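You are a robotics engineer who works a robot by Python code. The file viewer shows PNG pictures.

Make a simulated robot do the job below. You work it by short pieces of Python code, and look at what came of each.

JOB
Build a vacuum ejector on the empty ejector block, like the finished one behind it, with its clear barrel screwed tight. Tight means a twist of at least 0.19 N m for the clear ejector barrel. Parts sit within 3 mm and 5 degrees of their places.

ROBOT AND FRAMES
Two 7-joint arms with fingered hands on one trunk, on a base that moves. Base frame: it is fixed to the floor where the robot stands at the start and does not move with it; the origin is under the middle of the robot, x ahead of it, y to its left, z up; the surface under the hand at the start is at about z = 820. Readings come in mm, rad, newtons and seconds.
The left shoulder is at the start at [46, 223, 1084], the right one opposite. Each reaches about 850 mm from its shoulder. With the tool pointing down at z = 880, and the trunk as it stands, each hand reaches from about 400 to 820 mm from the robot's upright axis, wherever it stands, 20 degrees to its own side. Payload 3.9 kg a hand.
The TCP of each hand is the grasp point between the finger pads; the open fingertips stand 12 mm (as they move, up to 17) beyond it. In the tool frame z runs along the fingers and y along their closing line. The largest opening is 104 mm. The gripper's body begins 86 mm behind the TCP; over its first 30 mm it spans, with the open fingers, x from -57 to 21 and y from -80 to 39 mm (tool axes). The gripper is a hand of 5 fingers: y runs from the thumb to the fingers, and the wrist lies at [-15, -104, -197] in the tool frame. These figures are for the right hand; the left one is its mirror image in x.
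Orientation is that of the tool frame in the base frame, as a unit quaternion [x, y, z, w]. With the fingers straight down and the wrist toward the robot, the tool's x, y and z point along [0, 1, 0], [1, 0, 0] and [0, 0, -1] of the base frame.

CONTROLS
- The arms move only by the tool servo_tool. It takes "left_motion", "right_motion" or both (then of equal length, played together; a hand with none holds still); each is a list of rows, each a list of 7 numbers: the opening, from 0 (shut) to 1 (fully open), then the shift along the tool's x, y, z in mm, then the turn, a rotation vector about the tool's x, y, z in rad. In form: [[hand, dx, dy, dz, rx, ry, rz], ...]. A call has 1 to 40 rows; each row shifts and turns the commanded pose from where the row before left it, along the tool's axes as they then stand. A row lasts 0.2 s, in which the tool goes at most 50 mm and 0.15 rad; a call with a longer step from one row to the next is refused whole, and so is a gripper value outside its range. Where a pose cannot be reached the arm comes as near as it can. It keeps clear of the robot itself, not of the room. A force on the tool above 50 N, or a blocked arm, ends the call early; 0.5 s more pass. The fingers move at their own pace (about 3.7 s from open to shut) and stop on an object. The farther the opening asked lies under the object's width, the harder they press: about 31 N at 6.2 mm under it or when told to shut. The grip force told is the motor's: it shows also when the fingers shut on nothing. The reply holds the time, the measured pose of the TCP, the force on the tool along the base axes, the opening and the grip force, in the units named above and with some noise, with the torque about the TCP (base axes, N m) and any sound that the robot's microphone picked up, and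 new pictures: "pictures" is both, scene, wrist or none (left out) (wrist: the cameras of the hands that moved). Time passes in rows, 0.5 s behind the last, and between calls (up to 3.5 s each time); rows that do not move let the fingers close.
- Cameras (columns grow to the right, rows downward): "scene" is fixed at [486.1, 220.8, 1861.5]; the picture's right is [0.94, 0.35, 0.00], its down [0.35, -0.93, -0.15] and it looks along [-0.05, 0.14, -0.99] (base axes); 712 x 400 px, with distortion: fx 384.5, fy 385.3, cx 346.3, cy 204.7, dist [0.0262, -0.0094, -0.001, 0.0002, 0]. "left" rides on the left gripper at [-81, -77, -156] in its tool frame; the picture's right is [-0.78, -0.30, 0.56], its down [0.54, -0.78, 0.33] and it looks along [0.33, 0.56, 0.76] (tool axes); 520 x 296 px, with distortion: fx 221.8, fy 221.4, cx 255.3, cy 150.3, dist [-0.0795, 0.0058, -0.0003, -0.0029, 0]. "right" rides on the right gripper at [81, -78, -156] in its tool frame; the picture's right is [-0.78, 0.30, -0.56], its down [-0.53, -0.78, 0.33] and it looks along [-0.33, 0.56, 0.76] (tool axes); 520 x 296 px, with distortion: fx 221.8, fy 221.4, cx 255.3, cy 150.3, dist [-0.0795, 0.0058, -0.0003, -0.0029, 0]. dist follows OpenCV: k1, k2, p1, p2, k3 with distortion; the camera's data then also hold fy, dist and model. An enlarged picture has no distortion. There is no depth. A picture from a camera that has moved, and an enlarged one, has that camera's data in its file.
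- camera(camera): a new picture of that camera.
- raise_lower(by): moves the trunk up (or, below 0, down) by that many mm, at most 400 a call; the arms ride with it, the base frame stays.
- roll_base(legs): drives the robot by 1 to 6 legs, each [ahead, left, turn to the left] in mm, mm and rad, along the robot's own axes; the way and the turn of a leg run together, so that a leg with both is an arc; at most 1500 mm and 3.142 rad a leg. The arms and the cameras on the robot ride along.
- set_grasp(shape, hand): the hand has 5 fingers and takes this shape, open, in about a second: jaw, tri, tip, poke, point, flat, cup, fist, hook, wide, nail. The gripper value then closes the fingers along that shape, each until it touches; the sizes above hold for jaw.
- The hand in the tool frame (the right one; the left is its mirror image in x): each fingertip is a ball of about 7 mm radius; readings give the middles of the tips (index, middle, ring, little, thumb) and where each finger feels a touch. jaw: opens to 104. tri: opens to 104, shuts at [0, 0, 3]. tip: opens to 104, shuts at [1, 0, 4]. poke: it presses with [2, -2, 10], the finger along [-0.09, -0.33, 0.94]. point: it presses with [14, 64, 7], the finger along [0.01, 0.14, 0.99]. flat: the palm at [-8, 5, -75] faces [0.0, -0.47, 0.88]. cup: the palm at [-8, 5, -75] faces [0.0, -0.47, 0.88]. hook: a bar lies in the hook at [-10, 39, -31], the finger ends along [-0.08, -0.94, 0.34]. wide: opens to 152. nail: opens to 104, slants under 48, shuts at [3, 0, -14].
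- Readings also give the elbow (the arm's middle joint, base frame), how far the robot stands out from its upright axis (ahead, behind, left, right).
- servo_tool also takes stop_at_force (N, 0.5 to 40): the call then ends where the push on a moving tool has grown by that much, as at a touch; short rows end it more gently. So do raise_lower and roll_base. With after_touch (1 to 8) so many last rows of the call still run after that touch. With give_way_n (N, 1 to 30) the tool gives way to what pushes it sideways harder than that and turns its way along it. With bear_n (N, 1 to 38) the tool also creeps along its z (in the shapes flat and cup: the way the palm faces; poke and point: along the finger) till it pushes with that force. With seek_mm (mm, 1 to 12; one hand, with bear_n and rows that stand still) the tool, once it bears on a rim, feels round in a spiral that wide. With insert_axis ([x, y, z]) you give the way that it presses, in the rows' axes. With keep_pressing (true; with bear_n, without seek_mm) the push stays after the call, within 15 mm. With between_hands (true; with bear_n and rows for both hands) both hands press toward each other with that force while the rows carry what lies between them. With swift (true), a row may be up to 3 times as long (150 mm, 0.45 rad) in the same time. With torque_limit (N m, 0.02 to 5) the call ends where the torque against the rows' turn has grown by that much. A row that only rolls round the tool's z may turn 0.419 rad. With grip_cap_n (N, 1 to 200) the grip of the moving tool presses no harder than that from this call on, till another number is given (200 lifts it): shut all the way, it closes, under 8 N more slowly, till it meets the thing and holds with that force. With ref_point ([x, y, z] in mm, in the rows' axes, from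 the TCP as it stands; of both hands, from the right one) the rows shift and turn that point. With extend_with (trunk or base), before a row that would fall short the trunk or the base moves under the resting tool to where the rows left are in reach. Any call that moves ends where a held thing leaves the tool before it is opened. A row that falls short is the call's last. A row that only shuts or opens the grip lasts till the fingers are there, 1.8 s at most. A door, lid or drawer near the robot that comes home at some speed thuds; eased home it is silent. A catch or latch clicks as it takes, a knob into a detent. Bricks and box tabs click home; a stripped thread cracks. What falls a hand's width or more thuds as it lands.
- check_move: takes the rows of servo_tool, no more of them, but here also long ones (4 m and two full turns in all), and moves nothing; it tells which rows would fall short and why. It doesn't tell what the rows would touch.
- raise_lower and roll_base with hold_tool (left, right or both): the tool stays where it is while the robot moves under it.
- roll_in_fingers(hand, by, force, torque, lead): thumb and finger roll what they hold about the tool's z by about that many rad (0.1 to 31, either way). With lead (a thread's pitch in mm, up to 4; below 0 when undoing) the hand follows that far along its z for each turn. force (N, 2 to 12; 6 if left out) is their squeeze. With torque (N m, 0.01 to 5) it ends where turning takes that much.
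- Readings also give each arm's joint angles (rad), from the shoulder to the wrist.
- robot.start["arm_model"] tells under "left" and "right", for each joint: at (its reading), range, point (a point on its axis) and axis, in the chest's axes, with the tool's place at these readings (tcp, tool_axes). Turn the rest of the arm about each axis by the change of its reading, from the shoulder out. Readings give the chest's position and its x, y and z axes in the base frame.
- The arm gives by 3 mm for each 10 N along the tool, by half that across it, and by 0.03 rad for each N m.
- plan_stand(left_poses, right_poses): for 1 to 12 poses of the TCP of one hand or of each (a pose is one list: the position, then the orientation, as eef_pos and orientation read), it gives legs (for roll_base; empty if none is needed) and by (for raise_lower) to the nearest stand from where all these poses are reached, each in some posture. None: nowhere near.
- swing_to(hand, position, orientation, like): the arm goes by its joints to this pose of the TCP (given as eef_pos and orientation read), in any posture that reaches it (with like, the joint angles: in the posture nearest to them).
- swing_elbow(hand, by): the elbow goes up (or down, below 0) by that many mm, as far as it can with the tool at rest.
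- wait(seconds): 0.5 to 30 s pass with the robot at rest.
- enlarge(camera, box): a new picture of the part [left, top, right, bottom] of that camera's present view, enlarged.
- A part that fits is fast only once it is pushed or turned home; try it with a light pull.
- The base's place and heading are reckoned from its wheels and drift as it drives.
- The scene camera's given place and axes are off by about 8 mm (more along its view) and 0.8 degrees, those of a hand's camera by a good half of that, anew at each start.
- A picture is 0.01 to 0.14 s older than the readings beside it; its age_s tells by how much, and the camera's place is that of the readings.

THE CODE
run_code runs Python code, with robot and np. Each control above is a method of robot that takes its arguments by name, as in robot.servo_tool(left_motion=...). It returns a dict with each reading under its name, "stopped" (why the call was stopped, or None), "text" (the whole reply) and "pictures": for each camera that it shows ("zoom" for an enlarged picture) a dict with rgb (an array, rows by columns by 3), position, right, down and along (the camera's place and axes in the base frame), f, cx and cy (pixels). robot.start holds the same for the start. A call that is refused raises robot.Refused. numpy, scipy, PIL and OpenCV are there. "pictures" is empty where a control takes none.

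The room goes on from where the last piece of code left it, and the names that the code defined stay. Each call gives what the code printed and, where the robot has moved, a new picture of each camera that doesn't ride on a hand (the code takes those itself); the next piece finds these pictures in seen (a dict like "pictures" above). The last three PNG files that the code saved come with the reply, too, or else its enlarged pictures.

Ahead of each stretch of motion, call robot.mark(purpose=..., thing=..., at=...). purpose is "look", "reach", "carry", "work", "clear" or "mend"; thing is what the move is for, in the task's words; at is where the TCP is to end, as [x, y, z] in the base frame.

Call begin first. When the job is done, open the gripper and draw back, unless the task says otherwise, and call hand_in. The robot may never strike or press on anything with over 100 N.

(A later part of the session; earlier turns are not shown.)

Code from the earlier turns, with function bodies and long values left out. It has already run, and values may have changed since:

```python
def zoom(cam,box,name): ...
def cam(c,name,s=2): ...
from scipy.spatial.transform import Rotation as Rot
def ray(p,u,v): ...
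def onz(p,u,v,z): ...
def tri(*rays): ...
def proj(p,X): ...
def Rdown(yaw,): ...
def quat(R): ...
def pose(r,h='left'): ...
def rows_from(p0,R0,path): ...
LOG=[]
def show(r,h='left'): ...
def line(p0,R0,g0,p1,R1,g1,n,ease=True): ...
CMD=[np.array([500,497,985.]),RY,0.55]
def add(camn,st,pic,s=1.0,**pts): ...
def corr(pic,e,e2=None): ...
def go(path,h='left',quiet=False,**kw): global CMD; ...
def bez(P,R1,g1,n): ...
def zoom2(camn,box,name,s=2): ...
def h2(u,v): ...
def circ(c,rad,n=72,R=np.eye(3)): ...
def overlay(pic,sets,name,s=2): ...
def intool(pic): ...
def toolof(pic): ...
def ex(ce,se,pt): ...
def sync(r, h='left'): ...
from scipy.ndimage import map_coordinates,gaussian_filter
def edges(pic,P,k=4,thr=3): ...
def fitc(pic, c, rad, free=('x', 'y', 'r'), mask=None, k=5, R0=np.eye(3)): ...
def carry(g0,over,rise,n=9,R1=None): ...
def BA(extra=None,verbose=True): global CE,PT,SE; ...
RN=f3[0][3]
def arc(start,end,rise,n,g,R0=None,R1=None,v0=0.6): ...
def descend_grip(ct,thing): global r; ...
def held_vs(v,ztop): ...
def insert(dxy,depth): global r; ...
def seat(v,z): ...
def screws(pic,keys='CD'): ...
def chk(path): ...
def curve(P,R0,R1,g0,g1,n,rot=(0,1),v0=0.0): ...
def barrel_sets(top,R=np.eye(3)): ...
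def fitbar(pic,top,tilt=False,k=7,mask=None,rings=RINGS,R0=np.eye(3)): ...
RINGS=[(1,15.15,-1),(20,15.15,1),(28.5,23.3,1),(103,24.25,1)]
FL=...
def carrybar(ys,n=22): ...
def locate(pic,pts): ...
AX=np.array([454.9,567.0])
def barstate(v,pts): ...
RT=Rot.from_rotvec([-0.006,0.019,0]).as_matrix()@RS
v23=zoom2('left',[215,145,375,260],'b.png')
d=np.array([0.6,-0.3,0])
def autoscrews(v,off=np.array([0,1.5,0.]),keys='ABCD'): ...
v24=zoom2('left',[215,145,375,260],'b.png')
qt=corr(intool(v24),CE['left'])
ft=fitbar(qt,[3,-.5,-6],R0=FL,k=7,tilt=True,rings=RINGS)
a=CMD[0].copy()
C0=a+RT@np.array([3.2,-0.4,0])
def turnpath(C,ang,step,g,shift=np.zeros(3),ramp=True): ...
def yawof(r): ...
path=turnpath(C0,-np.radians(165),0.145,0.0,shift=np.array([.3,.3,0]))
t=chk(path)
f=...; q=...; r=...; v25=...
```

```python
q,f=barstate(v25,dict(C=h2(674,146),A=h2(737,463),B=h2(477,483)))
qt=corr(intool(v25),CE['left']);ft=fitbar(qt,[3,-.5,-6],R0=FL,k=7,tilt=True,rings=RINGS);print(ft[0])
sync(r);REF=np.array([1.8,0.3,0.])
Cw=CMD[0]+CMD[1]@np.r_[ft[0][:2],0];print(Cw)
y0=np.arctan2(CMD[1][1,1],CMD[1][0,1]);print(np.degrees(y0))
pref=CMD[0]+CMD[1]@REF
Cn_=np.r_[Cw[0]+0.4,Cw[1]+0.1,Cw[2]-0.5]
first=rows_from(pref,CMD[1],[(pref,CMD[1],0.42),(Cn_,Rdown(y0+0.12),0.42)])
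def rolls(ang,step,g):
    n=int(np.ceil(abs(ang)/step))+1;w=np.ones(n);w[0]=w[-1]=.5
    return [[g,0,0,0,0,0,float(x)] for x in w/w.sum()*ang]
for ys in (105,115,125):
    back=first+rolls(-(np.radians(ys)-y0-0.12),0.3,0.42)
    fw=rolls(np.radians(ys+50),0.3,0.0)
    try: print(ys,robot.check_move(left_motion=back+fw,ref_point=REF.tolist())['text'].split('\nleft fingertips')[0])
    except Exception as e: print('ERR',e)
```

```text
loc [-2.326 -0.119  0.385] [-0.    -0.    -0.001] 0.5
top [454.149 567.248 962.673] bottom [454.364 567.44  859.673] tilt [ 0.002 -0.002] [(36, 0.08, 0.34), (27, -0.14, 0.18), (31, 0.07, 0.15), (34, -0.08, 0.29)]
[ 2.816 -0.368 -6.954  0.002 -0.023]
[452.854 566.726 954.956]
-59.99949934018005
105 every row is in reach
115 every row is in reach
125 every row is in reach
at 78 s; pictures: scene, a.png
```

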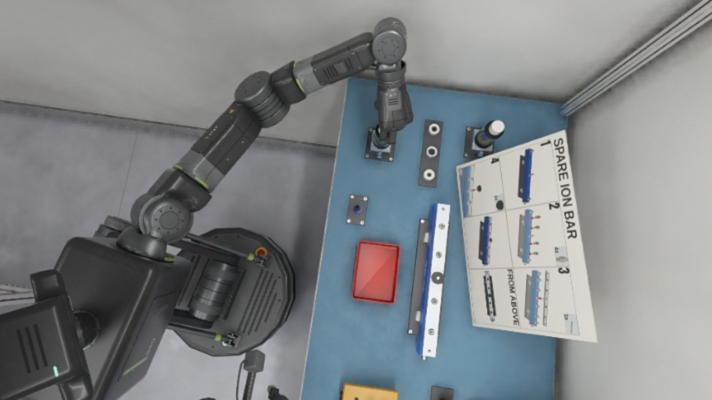

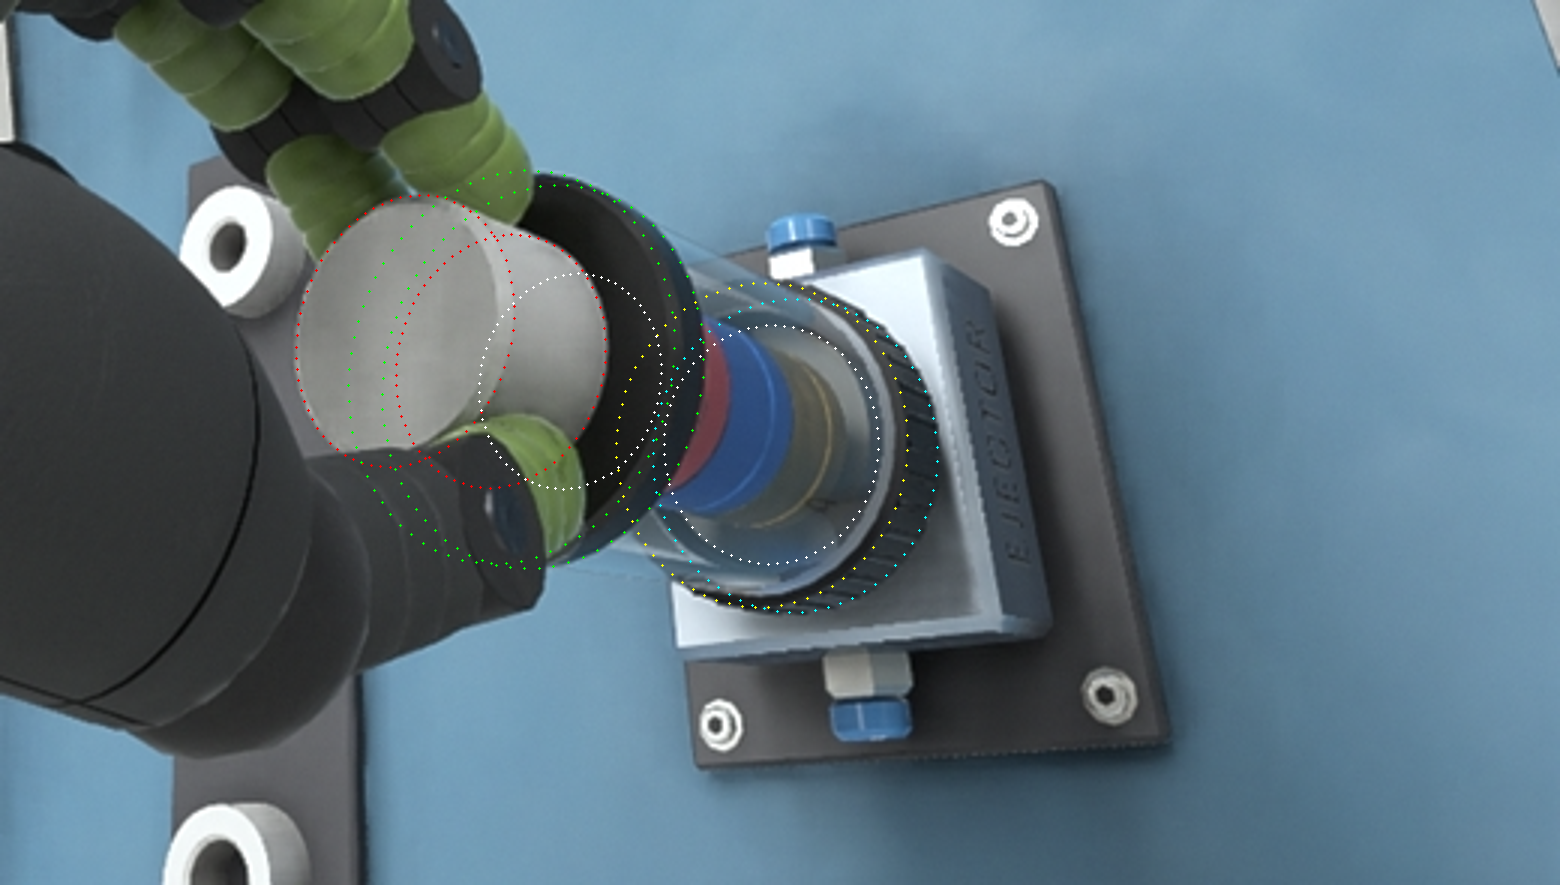

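```python
YS,YE=112,-48
back=first+rolls(-(np.radians(YS)-y0-0.12),0.28,0.42)
robot.mark(purpose='work',thing='clear ejector barrel',at=[456,567,954])
r=robot.servo_tool(left_motion=back,ref_point=REF.tolist());show(r);print(yawof(r))
v26=zoom2('left',[215,145,375,260],'b.png')
q,f=barstate(v26,autoscrews(v26))
qt=corr(intool(v26),CE['left']);ft=fitbar(qt,[2,0,-7],R0=FL,k=9,tilt=True,rings=RINGS);print(ft[0])
```

```text
clock: 82.8
left_eef_pos: [456.2, 565.6, 954.0]
left_orientation: [-0.187, 0.982, 0.001, 0.002]
left_force: [-0.1, 0.1, 0.0]
left_wrist_torque: [0.01, -0.03, 0.01]
left_width: 43.9
left_gripper_force: 0.0
left_shape: tri
left_fingertips: [[-8.0, 27.4, 3.9], [8.3, 29.6, 3.4], [24.8, -6.9, -55.5], [36.9, -8.8, -61.9], [-0.1, -28.5, 2.8]]
left_joint angles: [-0.304, 2.414, -0.187, 1.564, 1.822, -1.258, 2.07]
left_elbow: [217.3, 403.5, 1294.8]
left joints allow a turn about the tool's z of: [3.142, -1.571]
robot x, y, heading: [53.1, -44.2, 0.004]
chest position: [59.9, -36.4, 1087.9]
111.56338354743933
  screws {'B': (643, 135), 'C': (489, 499), 'D': (748, 438)}
  loc [ 0.913  0.985 -0.053] [-0.    -0.    -0.003] 0.78
top [455.551 566.958 961.56 ] bottom [455.271 566.943 858.561] tilt [-0.     0.003] [(36, 0.03, 0.3), (34, 0.01, 0.11), (27, -0.0, 0.1), (34, -0.02, 0.16)]
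[ 0.834  0.636 -7.474  0.003  0.001]
at 83 s; pictures: scene, b.png, a.png
```

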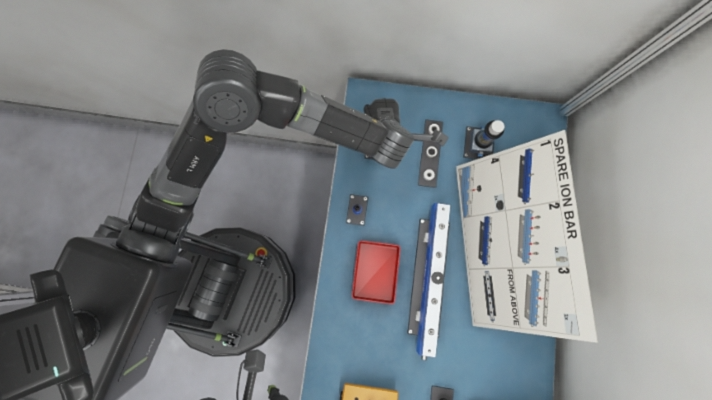

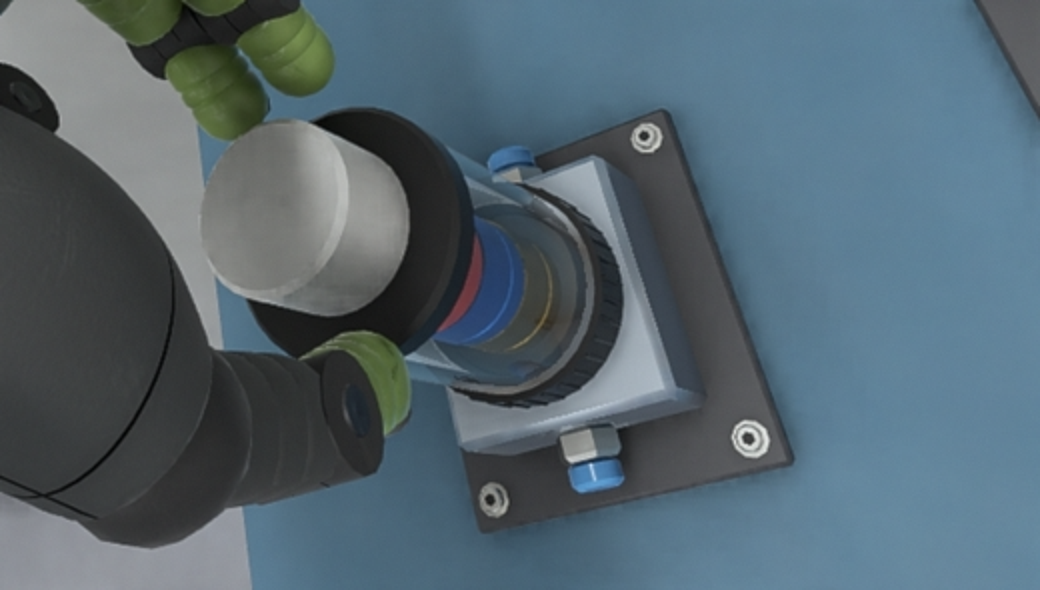

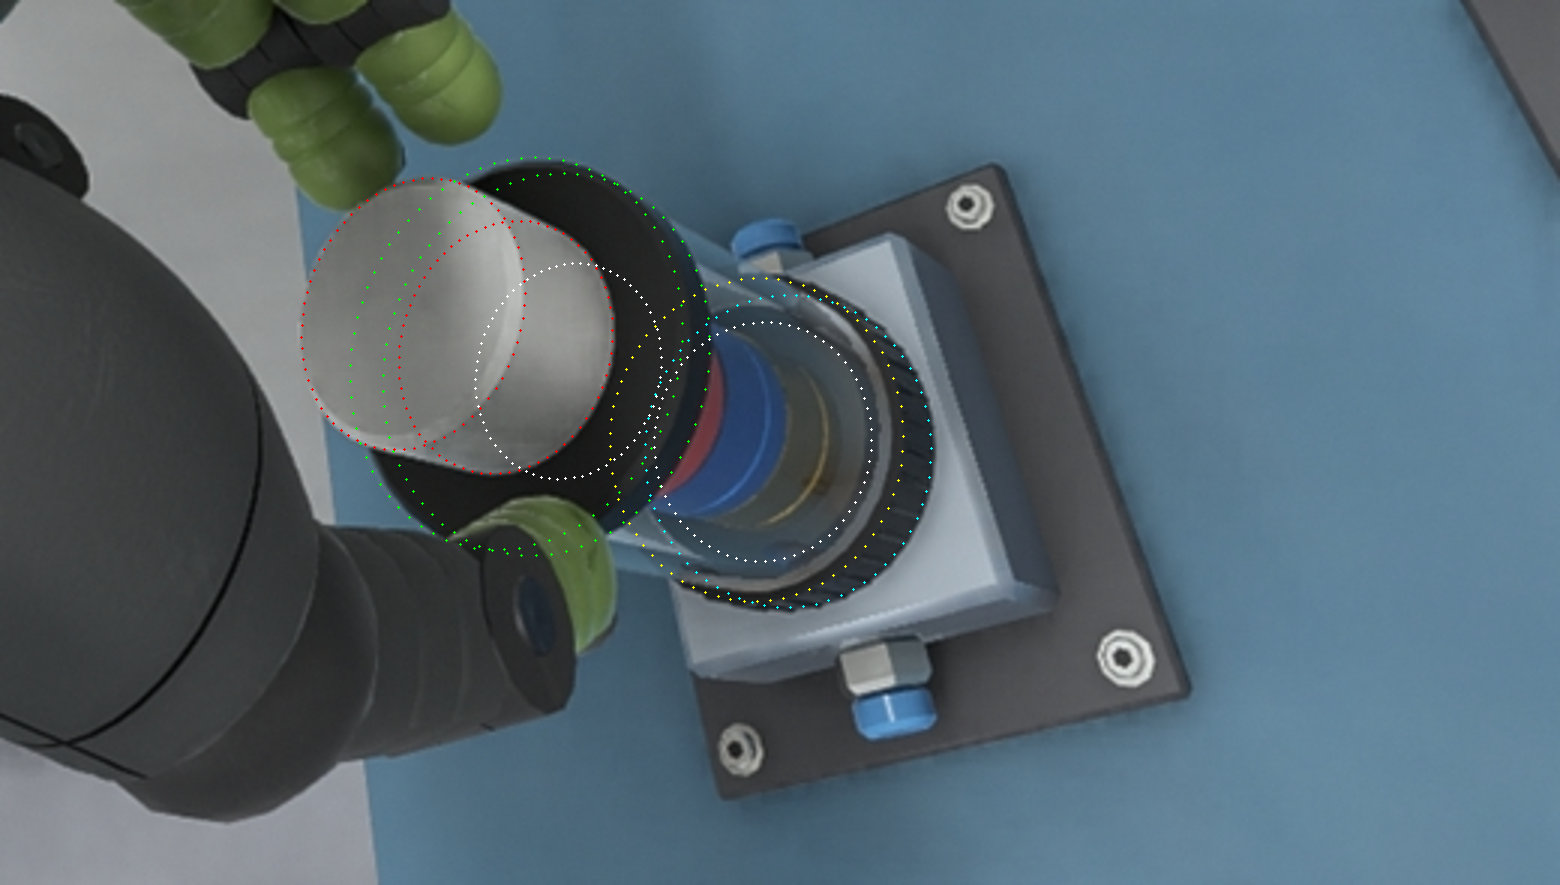

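```python
def brief(r): print(r['clock'],'pos',r['left_eef_pos'],'yaw',round(yawof(r),1),'F',r['left_force'],'T',r['left_wrist_torque'],'w',r['left_width'],r['left_gripper_force'],'q',r['left_joint angles'],'|',r['stopped'],[l for l in r['text'].split('\n') if 'sound' in l or 'heard' in l or 'micro' in l])
def ok(rows):
    t=robot.check_move(left_motion=rows,ref_point=REF.tolist())['text'].split('\nleft fingertips')[0]
    if not t.startswith('every'): print(t)
    return t.startswith('every')
def stroke(deg,step=0.18,tl=0.15,cap=16):
    global r
    fw=rolls(np.radians(deg),step,0.0)
    if not ok(fw): return False
    r=robot.servo_tool(left_motion=[[0,0,0,0,0,0,0]],grip_cap_n=cap);brief(r)
    r=robot.servo_tool(left_motion=fw,ref_point=REF.tolist(),bear_n=3,torque_limit=tl);brief(r);LOG.append(r)
    return not r['stopped']
def windback(deg,dz=0):
    global r
    back=[[0.42,0,0,0,0,0,0]]+rolls(-np.radians(deg),0.28,0.42);back[1][3]=dz
    if not ok(back): return False
    r=robot.servo_tool(left_motion=back,ref_point=REF.tolist());brief(r);LOG.append(r)
    return not r['stopped']
def look():
    global vv,q,f,ft
    vv=zoom2('left',[215,145,375,260],'b.png')
    s=autoscrews(vv,off=np.array([0.5,1.0,0]) if yawof(r)>40 else np.array([-1.5,0,0]))
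    if len(s)>=2: q,f=barstate(vv,s)
    qt=corr(intool(vv),CE['left']);ft=fitbar(qt,[2,0,-7],R0=FL,k=9,tilt=True,rings=RINGS);print('in tool',ft[0])
stroke(160);look()
```

```text
84.7 pos [456.5, 566.7, 952.3] yaw 111.4 F [0.4, 0.4, 0.4] T [0.0, 0.02, -0.06] w 22.4 11.8 q [-0.305, 2.416, -0.188, 1.562, 1.822, -1.255, 2.068] | None []
88.5 pos [453.0, 564.7, 951.8] yaw -48.4 F [-2.1, 0.4, 4.2] T [0.01, -0.01, 0.04] w 21.8 15.8 q [0.934, 1.491, -0.469, 1.115, 1.983, -1.616, -1.178] | None []
  screws {'A': (692, 497), 'B': (435, 455), 'C': (698, 170)}
  loc [-1.156 -0.569  0.578] [ 0.    -0.    -0.003] 0.6
top [454.547 567.058 961.272] bottom [454.46  567.298 858.272] tilt [0.002 0.001] [(36, 0.07, 0.27), (26, -0.03, 0.15), (32, 0.04, 0.1), (34, -0.09, 0.32)]
in tool [ 2.223  0.67  -9.093  0.009 -0.004]
at 89 s; pictures: scene, b.png, a.png
```

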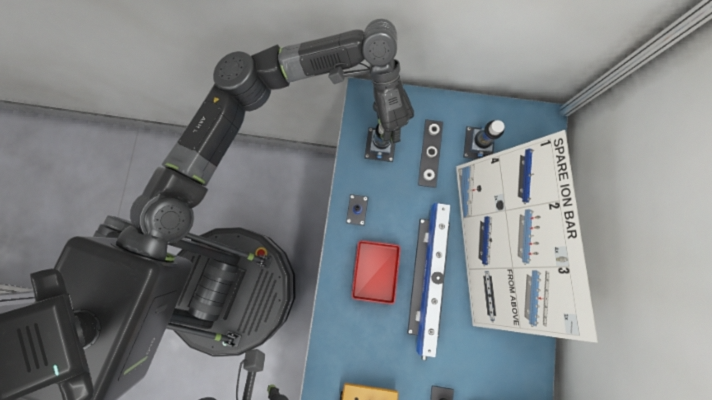

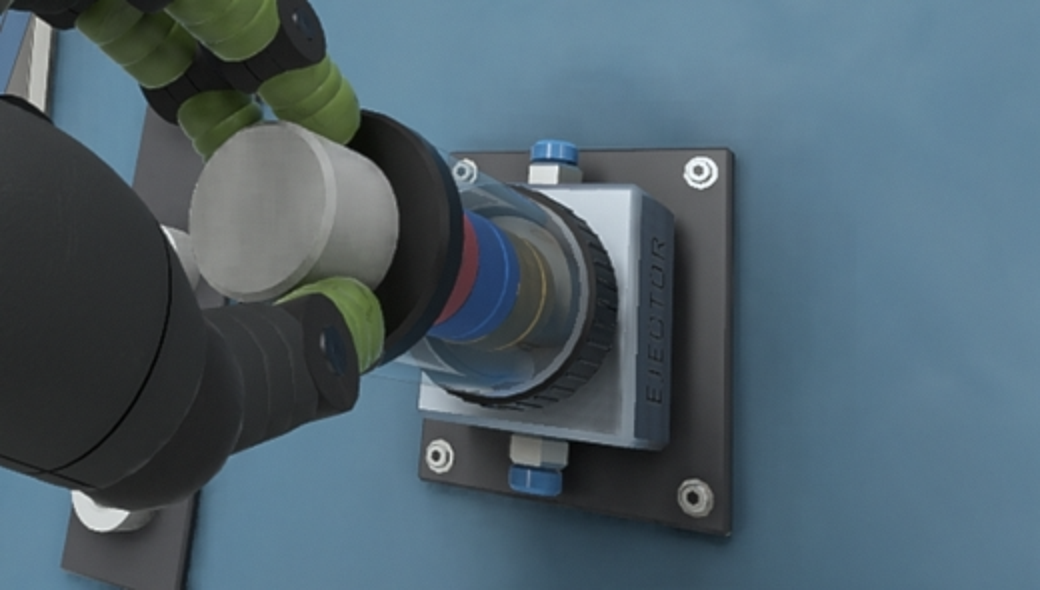

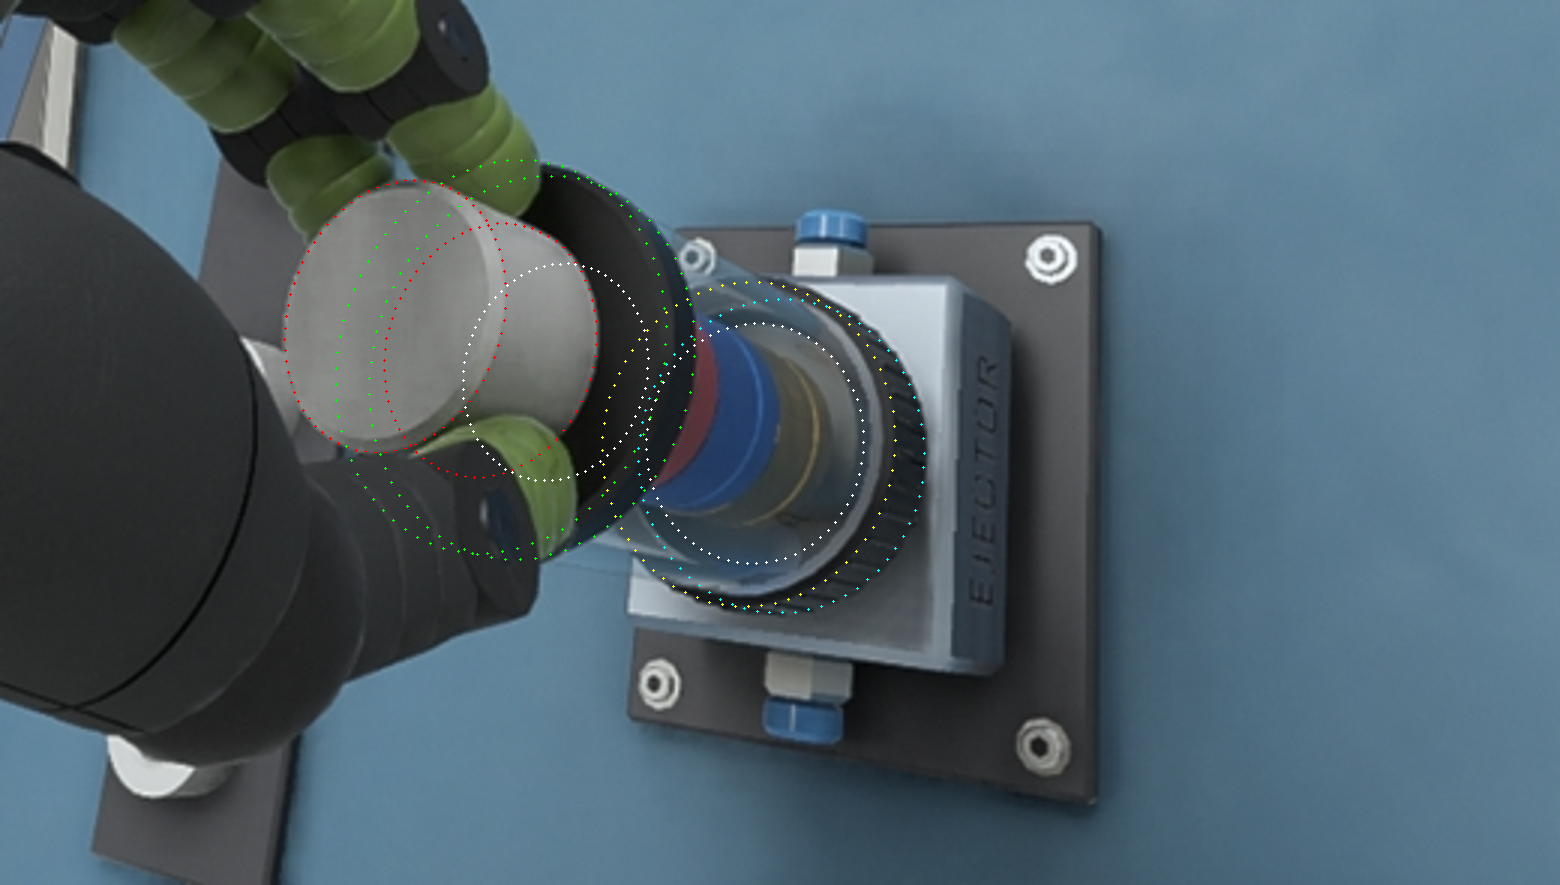

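```python
if windback(160,dz=-2.5):
    look()
    if np.linalg.norm(ft[0][:2]-REF[:2])<2.5:
        stroke(160);look()
```

```text
92.7 pos [456.3, 565.9, 952.7] yaw 111.6 F [0.4, 0.7, -0.5] T [0.0, -0.01, 0.03] w 43.9 0.1 q [-0.288, 2.32, -0.094, 1.56, 1.723, -1.36, 2.089] | None []
  screws {'B': (640, 132), 'C': (487, 497), 'D': (744, 434)}
  loc [0.85  2.041 0.021] [ 0.    -0.    -0.002] 0.53
top [455.195 566.99  960.652] bottom [455.161 566.956 857.652] tilt [-0.  0.] [(36, 0.05, 0.28), (34, -0.01, 0.08), (30, 0.03, 0.12), (34, -0.06, 0.12)]
in tool [ 1.303  1.266 -7.609  0.001 -0.001]
94.5 pos [456.7, 565.3, 952.3] yaw 111.6 F [-0.7, 1.0, 0.0] T [0.03, 0.02, 0.02] w 20.7 12.8 q [-0.286, 2.32, -0.096, 1.56, 1.723, -1.36, 2.089] | None []
98.5 pos [452.9, 566.0, 952.2] yaw -48.5 F [0.7, 3.9, 3.7] T [-0.05, -0.01, 0.06] w 20.4 15.8 q [0.96, 1.497, -0.503, 1.121, 1.99, -1.609, -1.183] | None []
  screws {'A': (697, 494), 'B': (439, 453), 'C': (700, 166)}
  loc [-2.18  -1.216  0.098] [-0.     0.    -0.001] 0.23
top [454.329 567.298 961.15 ] bottom [454.248 567.29  858.15 ] tilt [-0.     0.001] [(36, 0.08, 0.29), (25, -0.12, 0.17), (30, 0.06, 0.12), (34, -0.11, 0.31)]
in tool [ 2.04   0.202 -8.786  0.005 -0.01 ]
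at 99 s; pictures: scene, b.png, a.png
```

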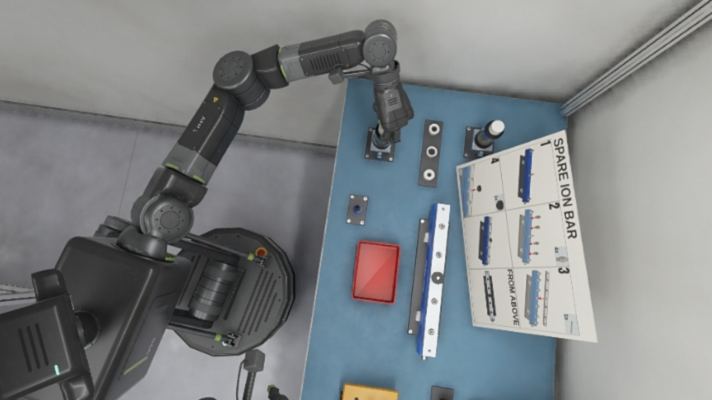

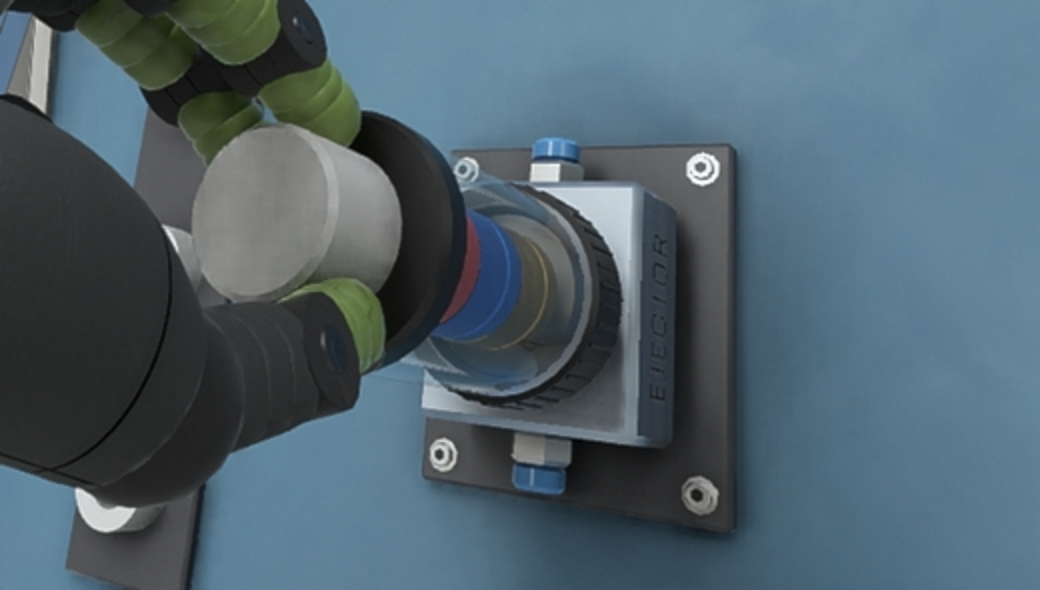

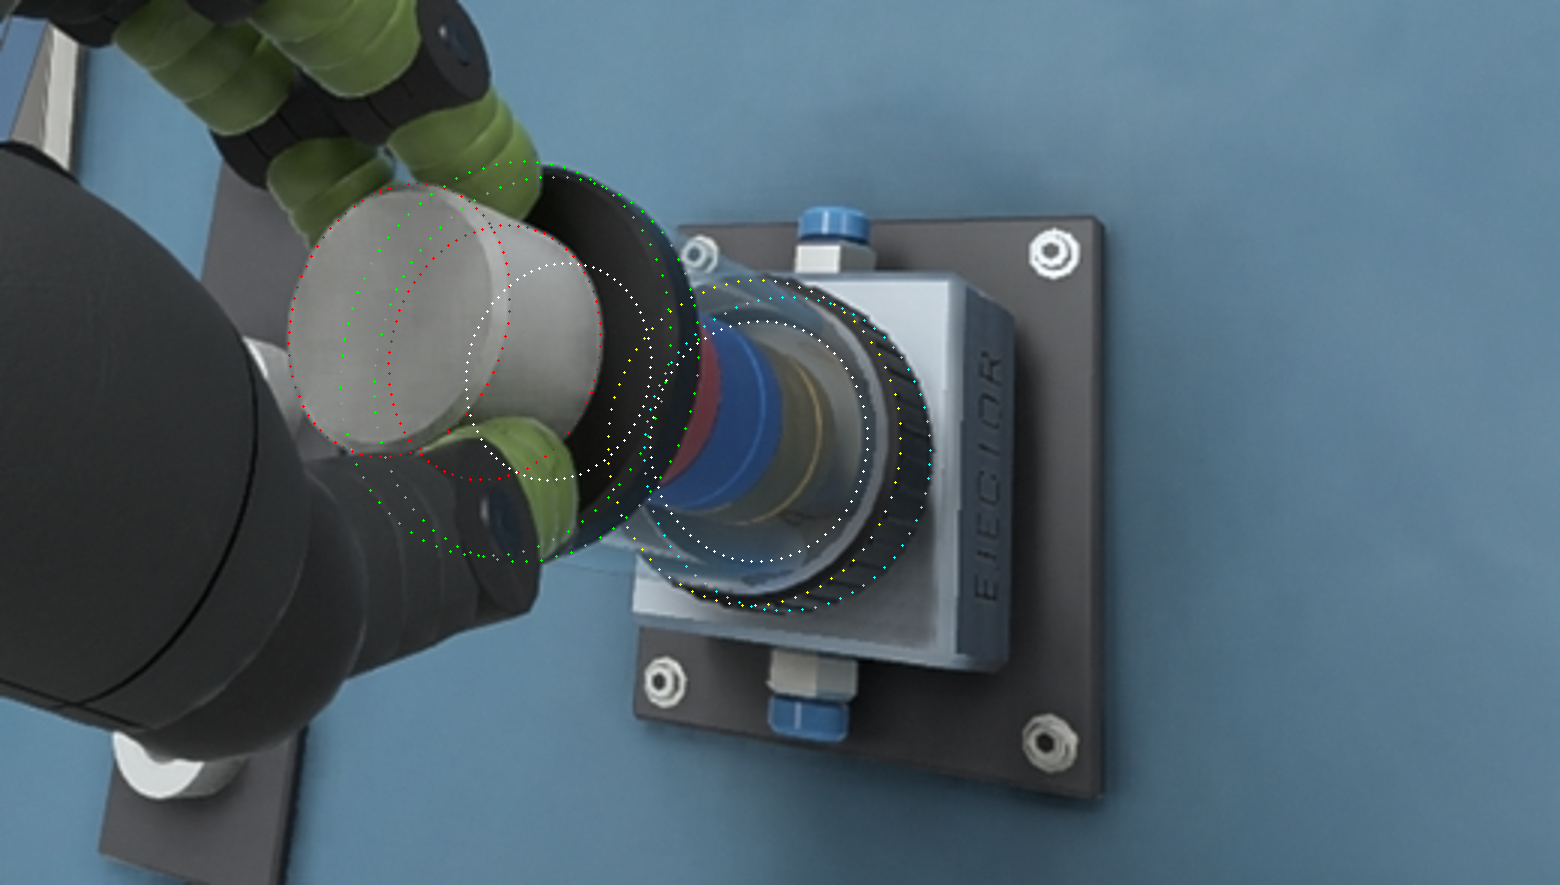

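```python
def zonaxis():
    o=q['position'];d=f[0][:3]-o;t=((AX-o[:2])@d[:2])/(d[:2]@d[:2]);print('  top z on axis',round(o[2]+t*d[2],2))
zonaxis()
def cycle(dz=-1.5,**kw):
    if not windback(160,dz=dz): return False
    look();zonaxis()
    if np.linalg.norm(ft[0][:2]-REF[:2])>2.5 or not -9<ft[0][2]<-4: print('off centre');return False
    done=stroke(160,**kw);look();zonaxis();return done
cycle(dz=-2)
```

```text
top z on axis 960.44
102.5 pos [456.6, 566.1, 951.6] yaw 111.8 F [0.4, -0.5, -0.1] T [-0.03, 0.01, -0.02] w 42.5 0.1 q [-0.284, 2.311, -0.091, 1.564, 1.716, -1.363, 2.094] | None []
  screws {'B': (639, 129), 'C': (484, 495), 'D': (743, 433)}
  loc [ 0.653  0.899 -0.536] [-0.    -0.001 -0.003] 0.77
top [455.319 566.776 960.605] bottom [455.323 566.91  857.605] tilt [ 0.001 -0.   ] [(36, -0.01, 0.35), (34, 0.02, 0.12), (28, -0.02, 0.1), (34, -0.01, 0.15)]
in tool [ 0.836  1.05  -8.551 -0.002  0.002]
  top z on axis 960.01
104.0 pos [457.1, 566.0, 951.3] yaw 111.3 F [-0.5, 0.6, 0.8] T [0.0, 0.04, -0.05] w 19.5 16.5 q [-0.284, 2.313, -0.091, 1.567, 1.712, -1.36, 2.093] | None []
107.9 pos [454.2, 564.9, 949.8] yaw -48.4 F [1.4, 3.3, 3.0] T [0.05, 0.01, 0.06] w 19.6 15.6 q [0.962, 1.497, -0.513, 1.119, 1.995, -1.604, -1.185] | None []
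  screws {'A': (697, 494), 'B': (437, 453), 'C': (701, 165)}
  loc [-0.942  0.244  0.224] [ 0.    -0.    -0.003] 0.29
top [454.348 567.101 960.591] bottom [454.261 567.395 857.591] tilt [0.003 0.001] [(35, 0.06, 0.3), (24, -0.1, 0.14), (29, 0.08, 0.12), (34, -0.1, 0.23)]
in tool [ 1.048  0.096 -9.962  0.007 -0.008]
  top z on axis 959.91
at 108 s; pictures: scene, b.png, a.png
```

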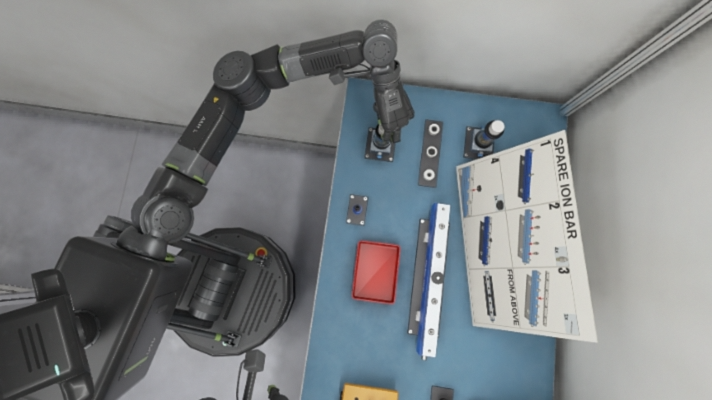

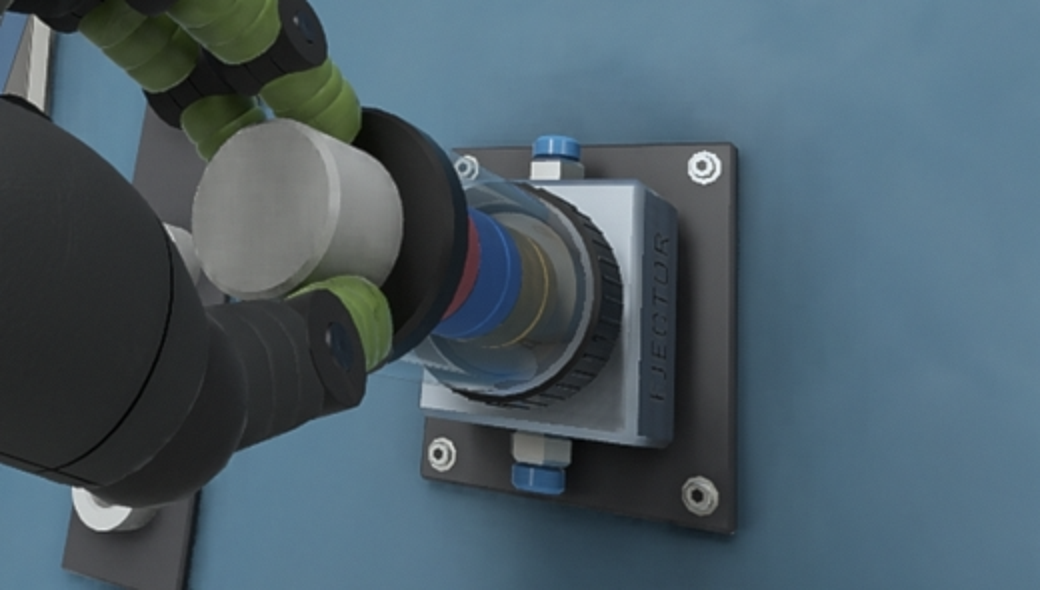

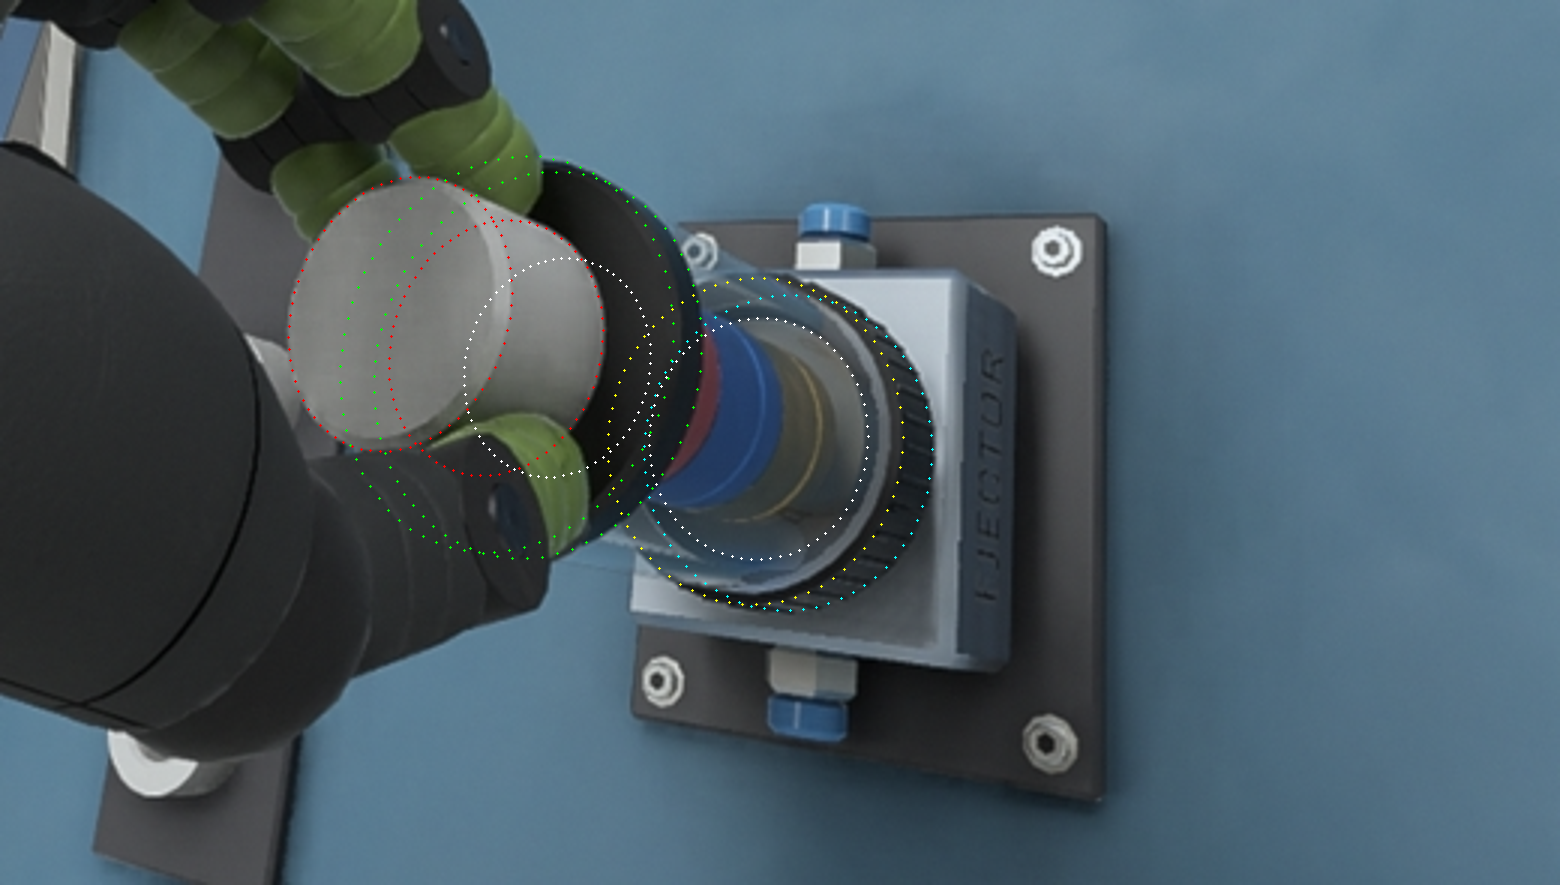

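```python
cycle(dz=-4,step=0.16)
```

```text
111.8 pos [455.9, 566.4, 952.8] yaw 111.6 F [-0.5, -0.2, -0.1] T [-0.01, -0.02, 0.01] w 43.1 0.1 q [-0.29, 2.327, -0.099, 1.56, 1.73, -1.353, 2.087] | None []
  screws {'B': (638, 132), 'C': (484, 496), 'D': (741, 434)}
  loc [ 0.426 -0.163  0.005] [-0.    -0.    -0.002] 0.61
top [455.374 567.03  959.561] bottom [455.22  566.981 856.561] tilt [-0.     0.001] [(36, 0.05, 0.42), (34, 0.02, 0.1), (28, 0.0, 0.1), (34, -0.02, 0.15)]
in tool [ 1.536  1.281 -7.05   0.     0.001]
  top z on axis 959.02
113.6 pos [456.8, 565.7, 950.7] yaw 111.4 F [3.0, 0.2, 1.2] T [0.0, 0.0, -0.05] w 22.7 16.2 q [-0.286, 2.325, -0.101, 1.564, 1.728, -1.349, 2.089] | None []
117.8 pos [451.7, 565.1, 949.2] yaw -48.5 F [-2.8, 3.5, 4.1] T [0.02, 0.05, 0.03] w 22.2 15.8 q [0.955, 1.501, -0.508, 1.119, 2.002, -1.607, -1.183] | None []
  screws {'A': (685, 496), 'B': (428, 455), 'C': (691, 168)}
  loc [-1.834  0.721 -0.108] [ 0.     0.    -0.002] 0.18
top [454.231 567.17  960.034] bottom [454.236 567.317 857.034] tilt [ 0.001 -0.   ] [(36, 0.05, 0.33), (27, -0.14, 0.19), (30, 0.09, 0.12), (34, -0.08, 0.32)]
in tool [ 3.103  1.175 -8.785  0.01  -0.002]
  top z on axis 959.21
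at 118 s; pictures: scene, b.png, a.png
```

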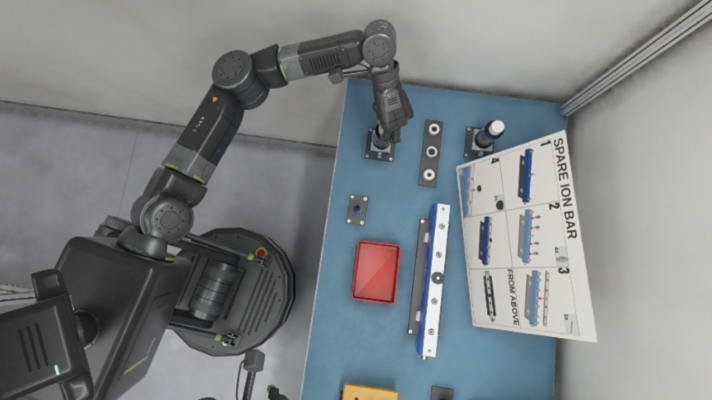

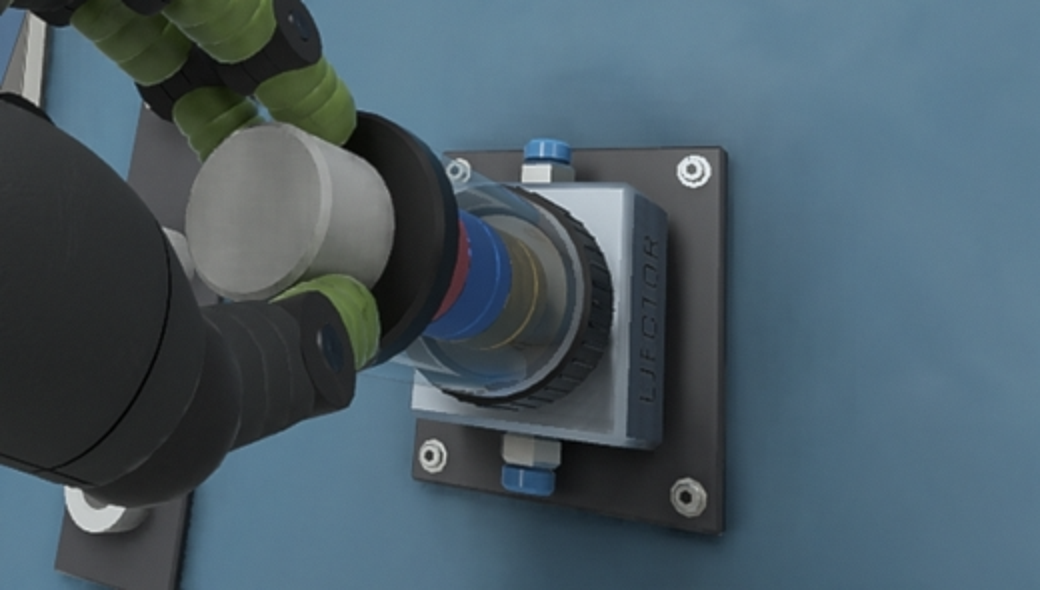

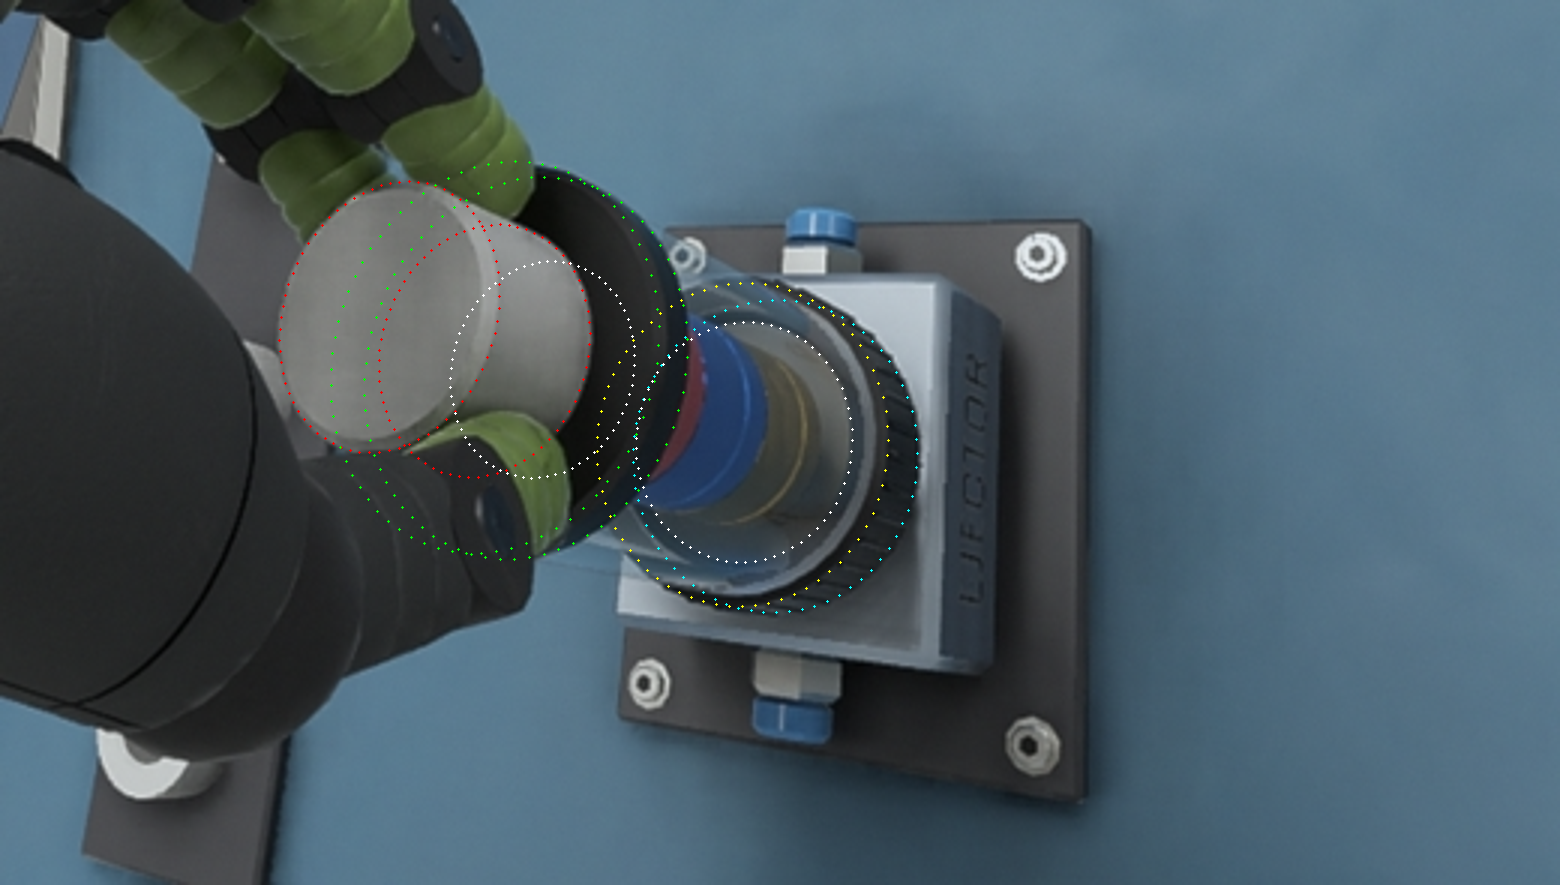

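```python
cycle(dz=-4,step=0.14)
```

```text
121.7 pos [456.0, 564.7, 954.1] yaw 111.7 F [0.5, 0.6, 0.5] T [0.02, 0.02, 0.0] w 44.2 0.0 q [-0.29, 2.327, -0.098, 1.562, 1.73, -1.356, 2.089] | None []
  screws {'B': (642, 130), 'C': (489, 494), 'D': (746, 431)}
  loc [ 0.289  1.142 -0.066] [-0.    -0.    -0.003] 0.62
top [455.31  566.962 959.19 ] bottom [455.314 567.    856.19 ] tilt [ 0. -0.] [(36, -0.01, 0.36), (34, -0.03, 0.11), (30, 0.06, 0.13), (34, -0.01, 0.13)]
in tool [ 0.777  1.737 -5.287  0.001 -0.001]
  top z on axis 958.69
123.5 pos [456.9, 564.8, 951.5] yaw 111.4 F [-0.9, 1.0, -1.0] T [0.03, 0.04, 0.0] w 25.3 12.4 q [-0.293, 2.327, -0.098, 1.562, 1.728, -1.354, 2.089] | None []
128.2 pos [453.3, 566.6, 952.2] yaw -48.3 F [-1.4, 5.0, 2.8] T [0.05, 0.01, 0.06] w 22.3 15.6 q [0.956, 1.496, -0.499, 1.122, 1.984, -1.609, -1.178] | None []
  screws {'A': (695, 492), 'B': (437, 450), 'C': (699, 164)}
  loc [-1.281 -0.123 -0.488] [ 0.     0.001 -0.003] 0.43
top [454.2   566.76  959.659] bottom [454.198 567.212 856.66 ] tilt [0.004 0.   ] [(36, 0.1, 0.28), (29, -0.09, 0.11), (30, 0.09, 0.13), (34, -0.1, 0.31)]
in tool [ 1.532  0.729 -6.814  0.003 -0.007]
  top z on axis 958.79
at 128 s; pictures: scene, b.png, a.png
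```

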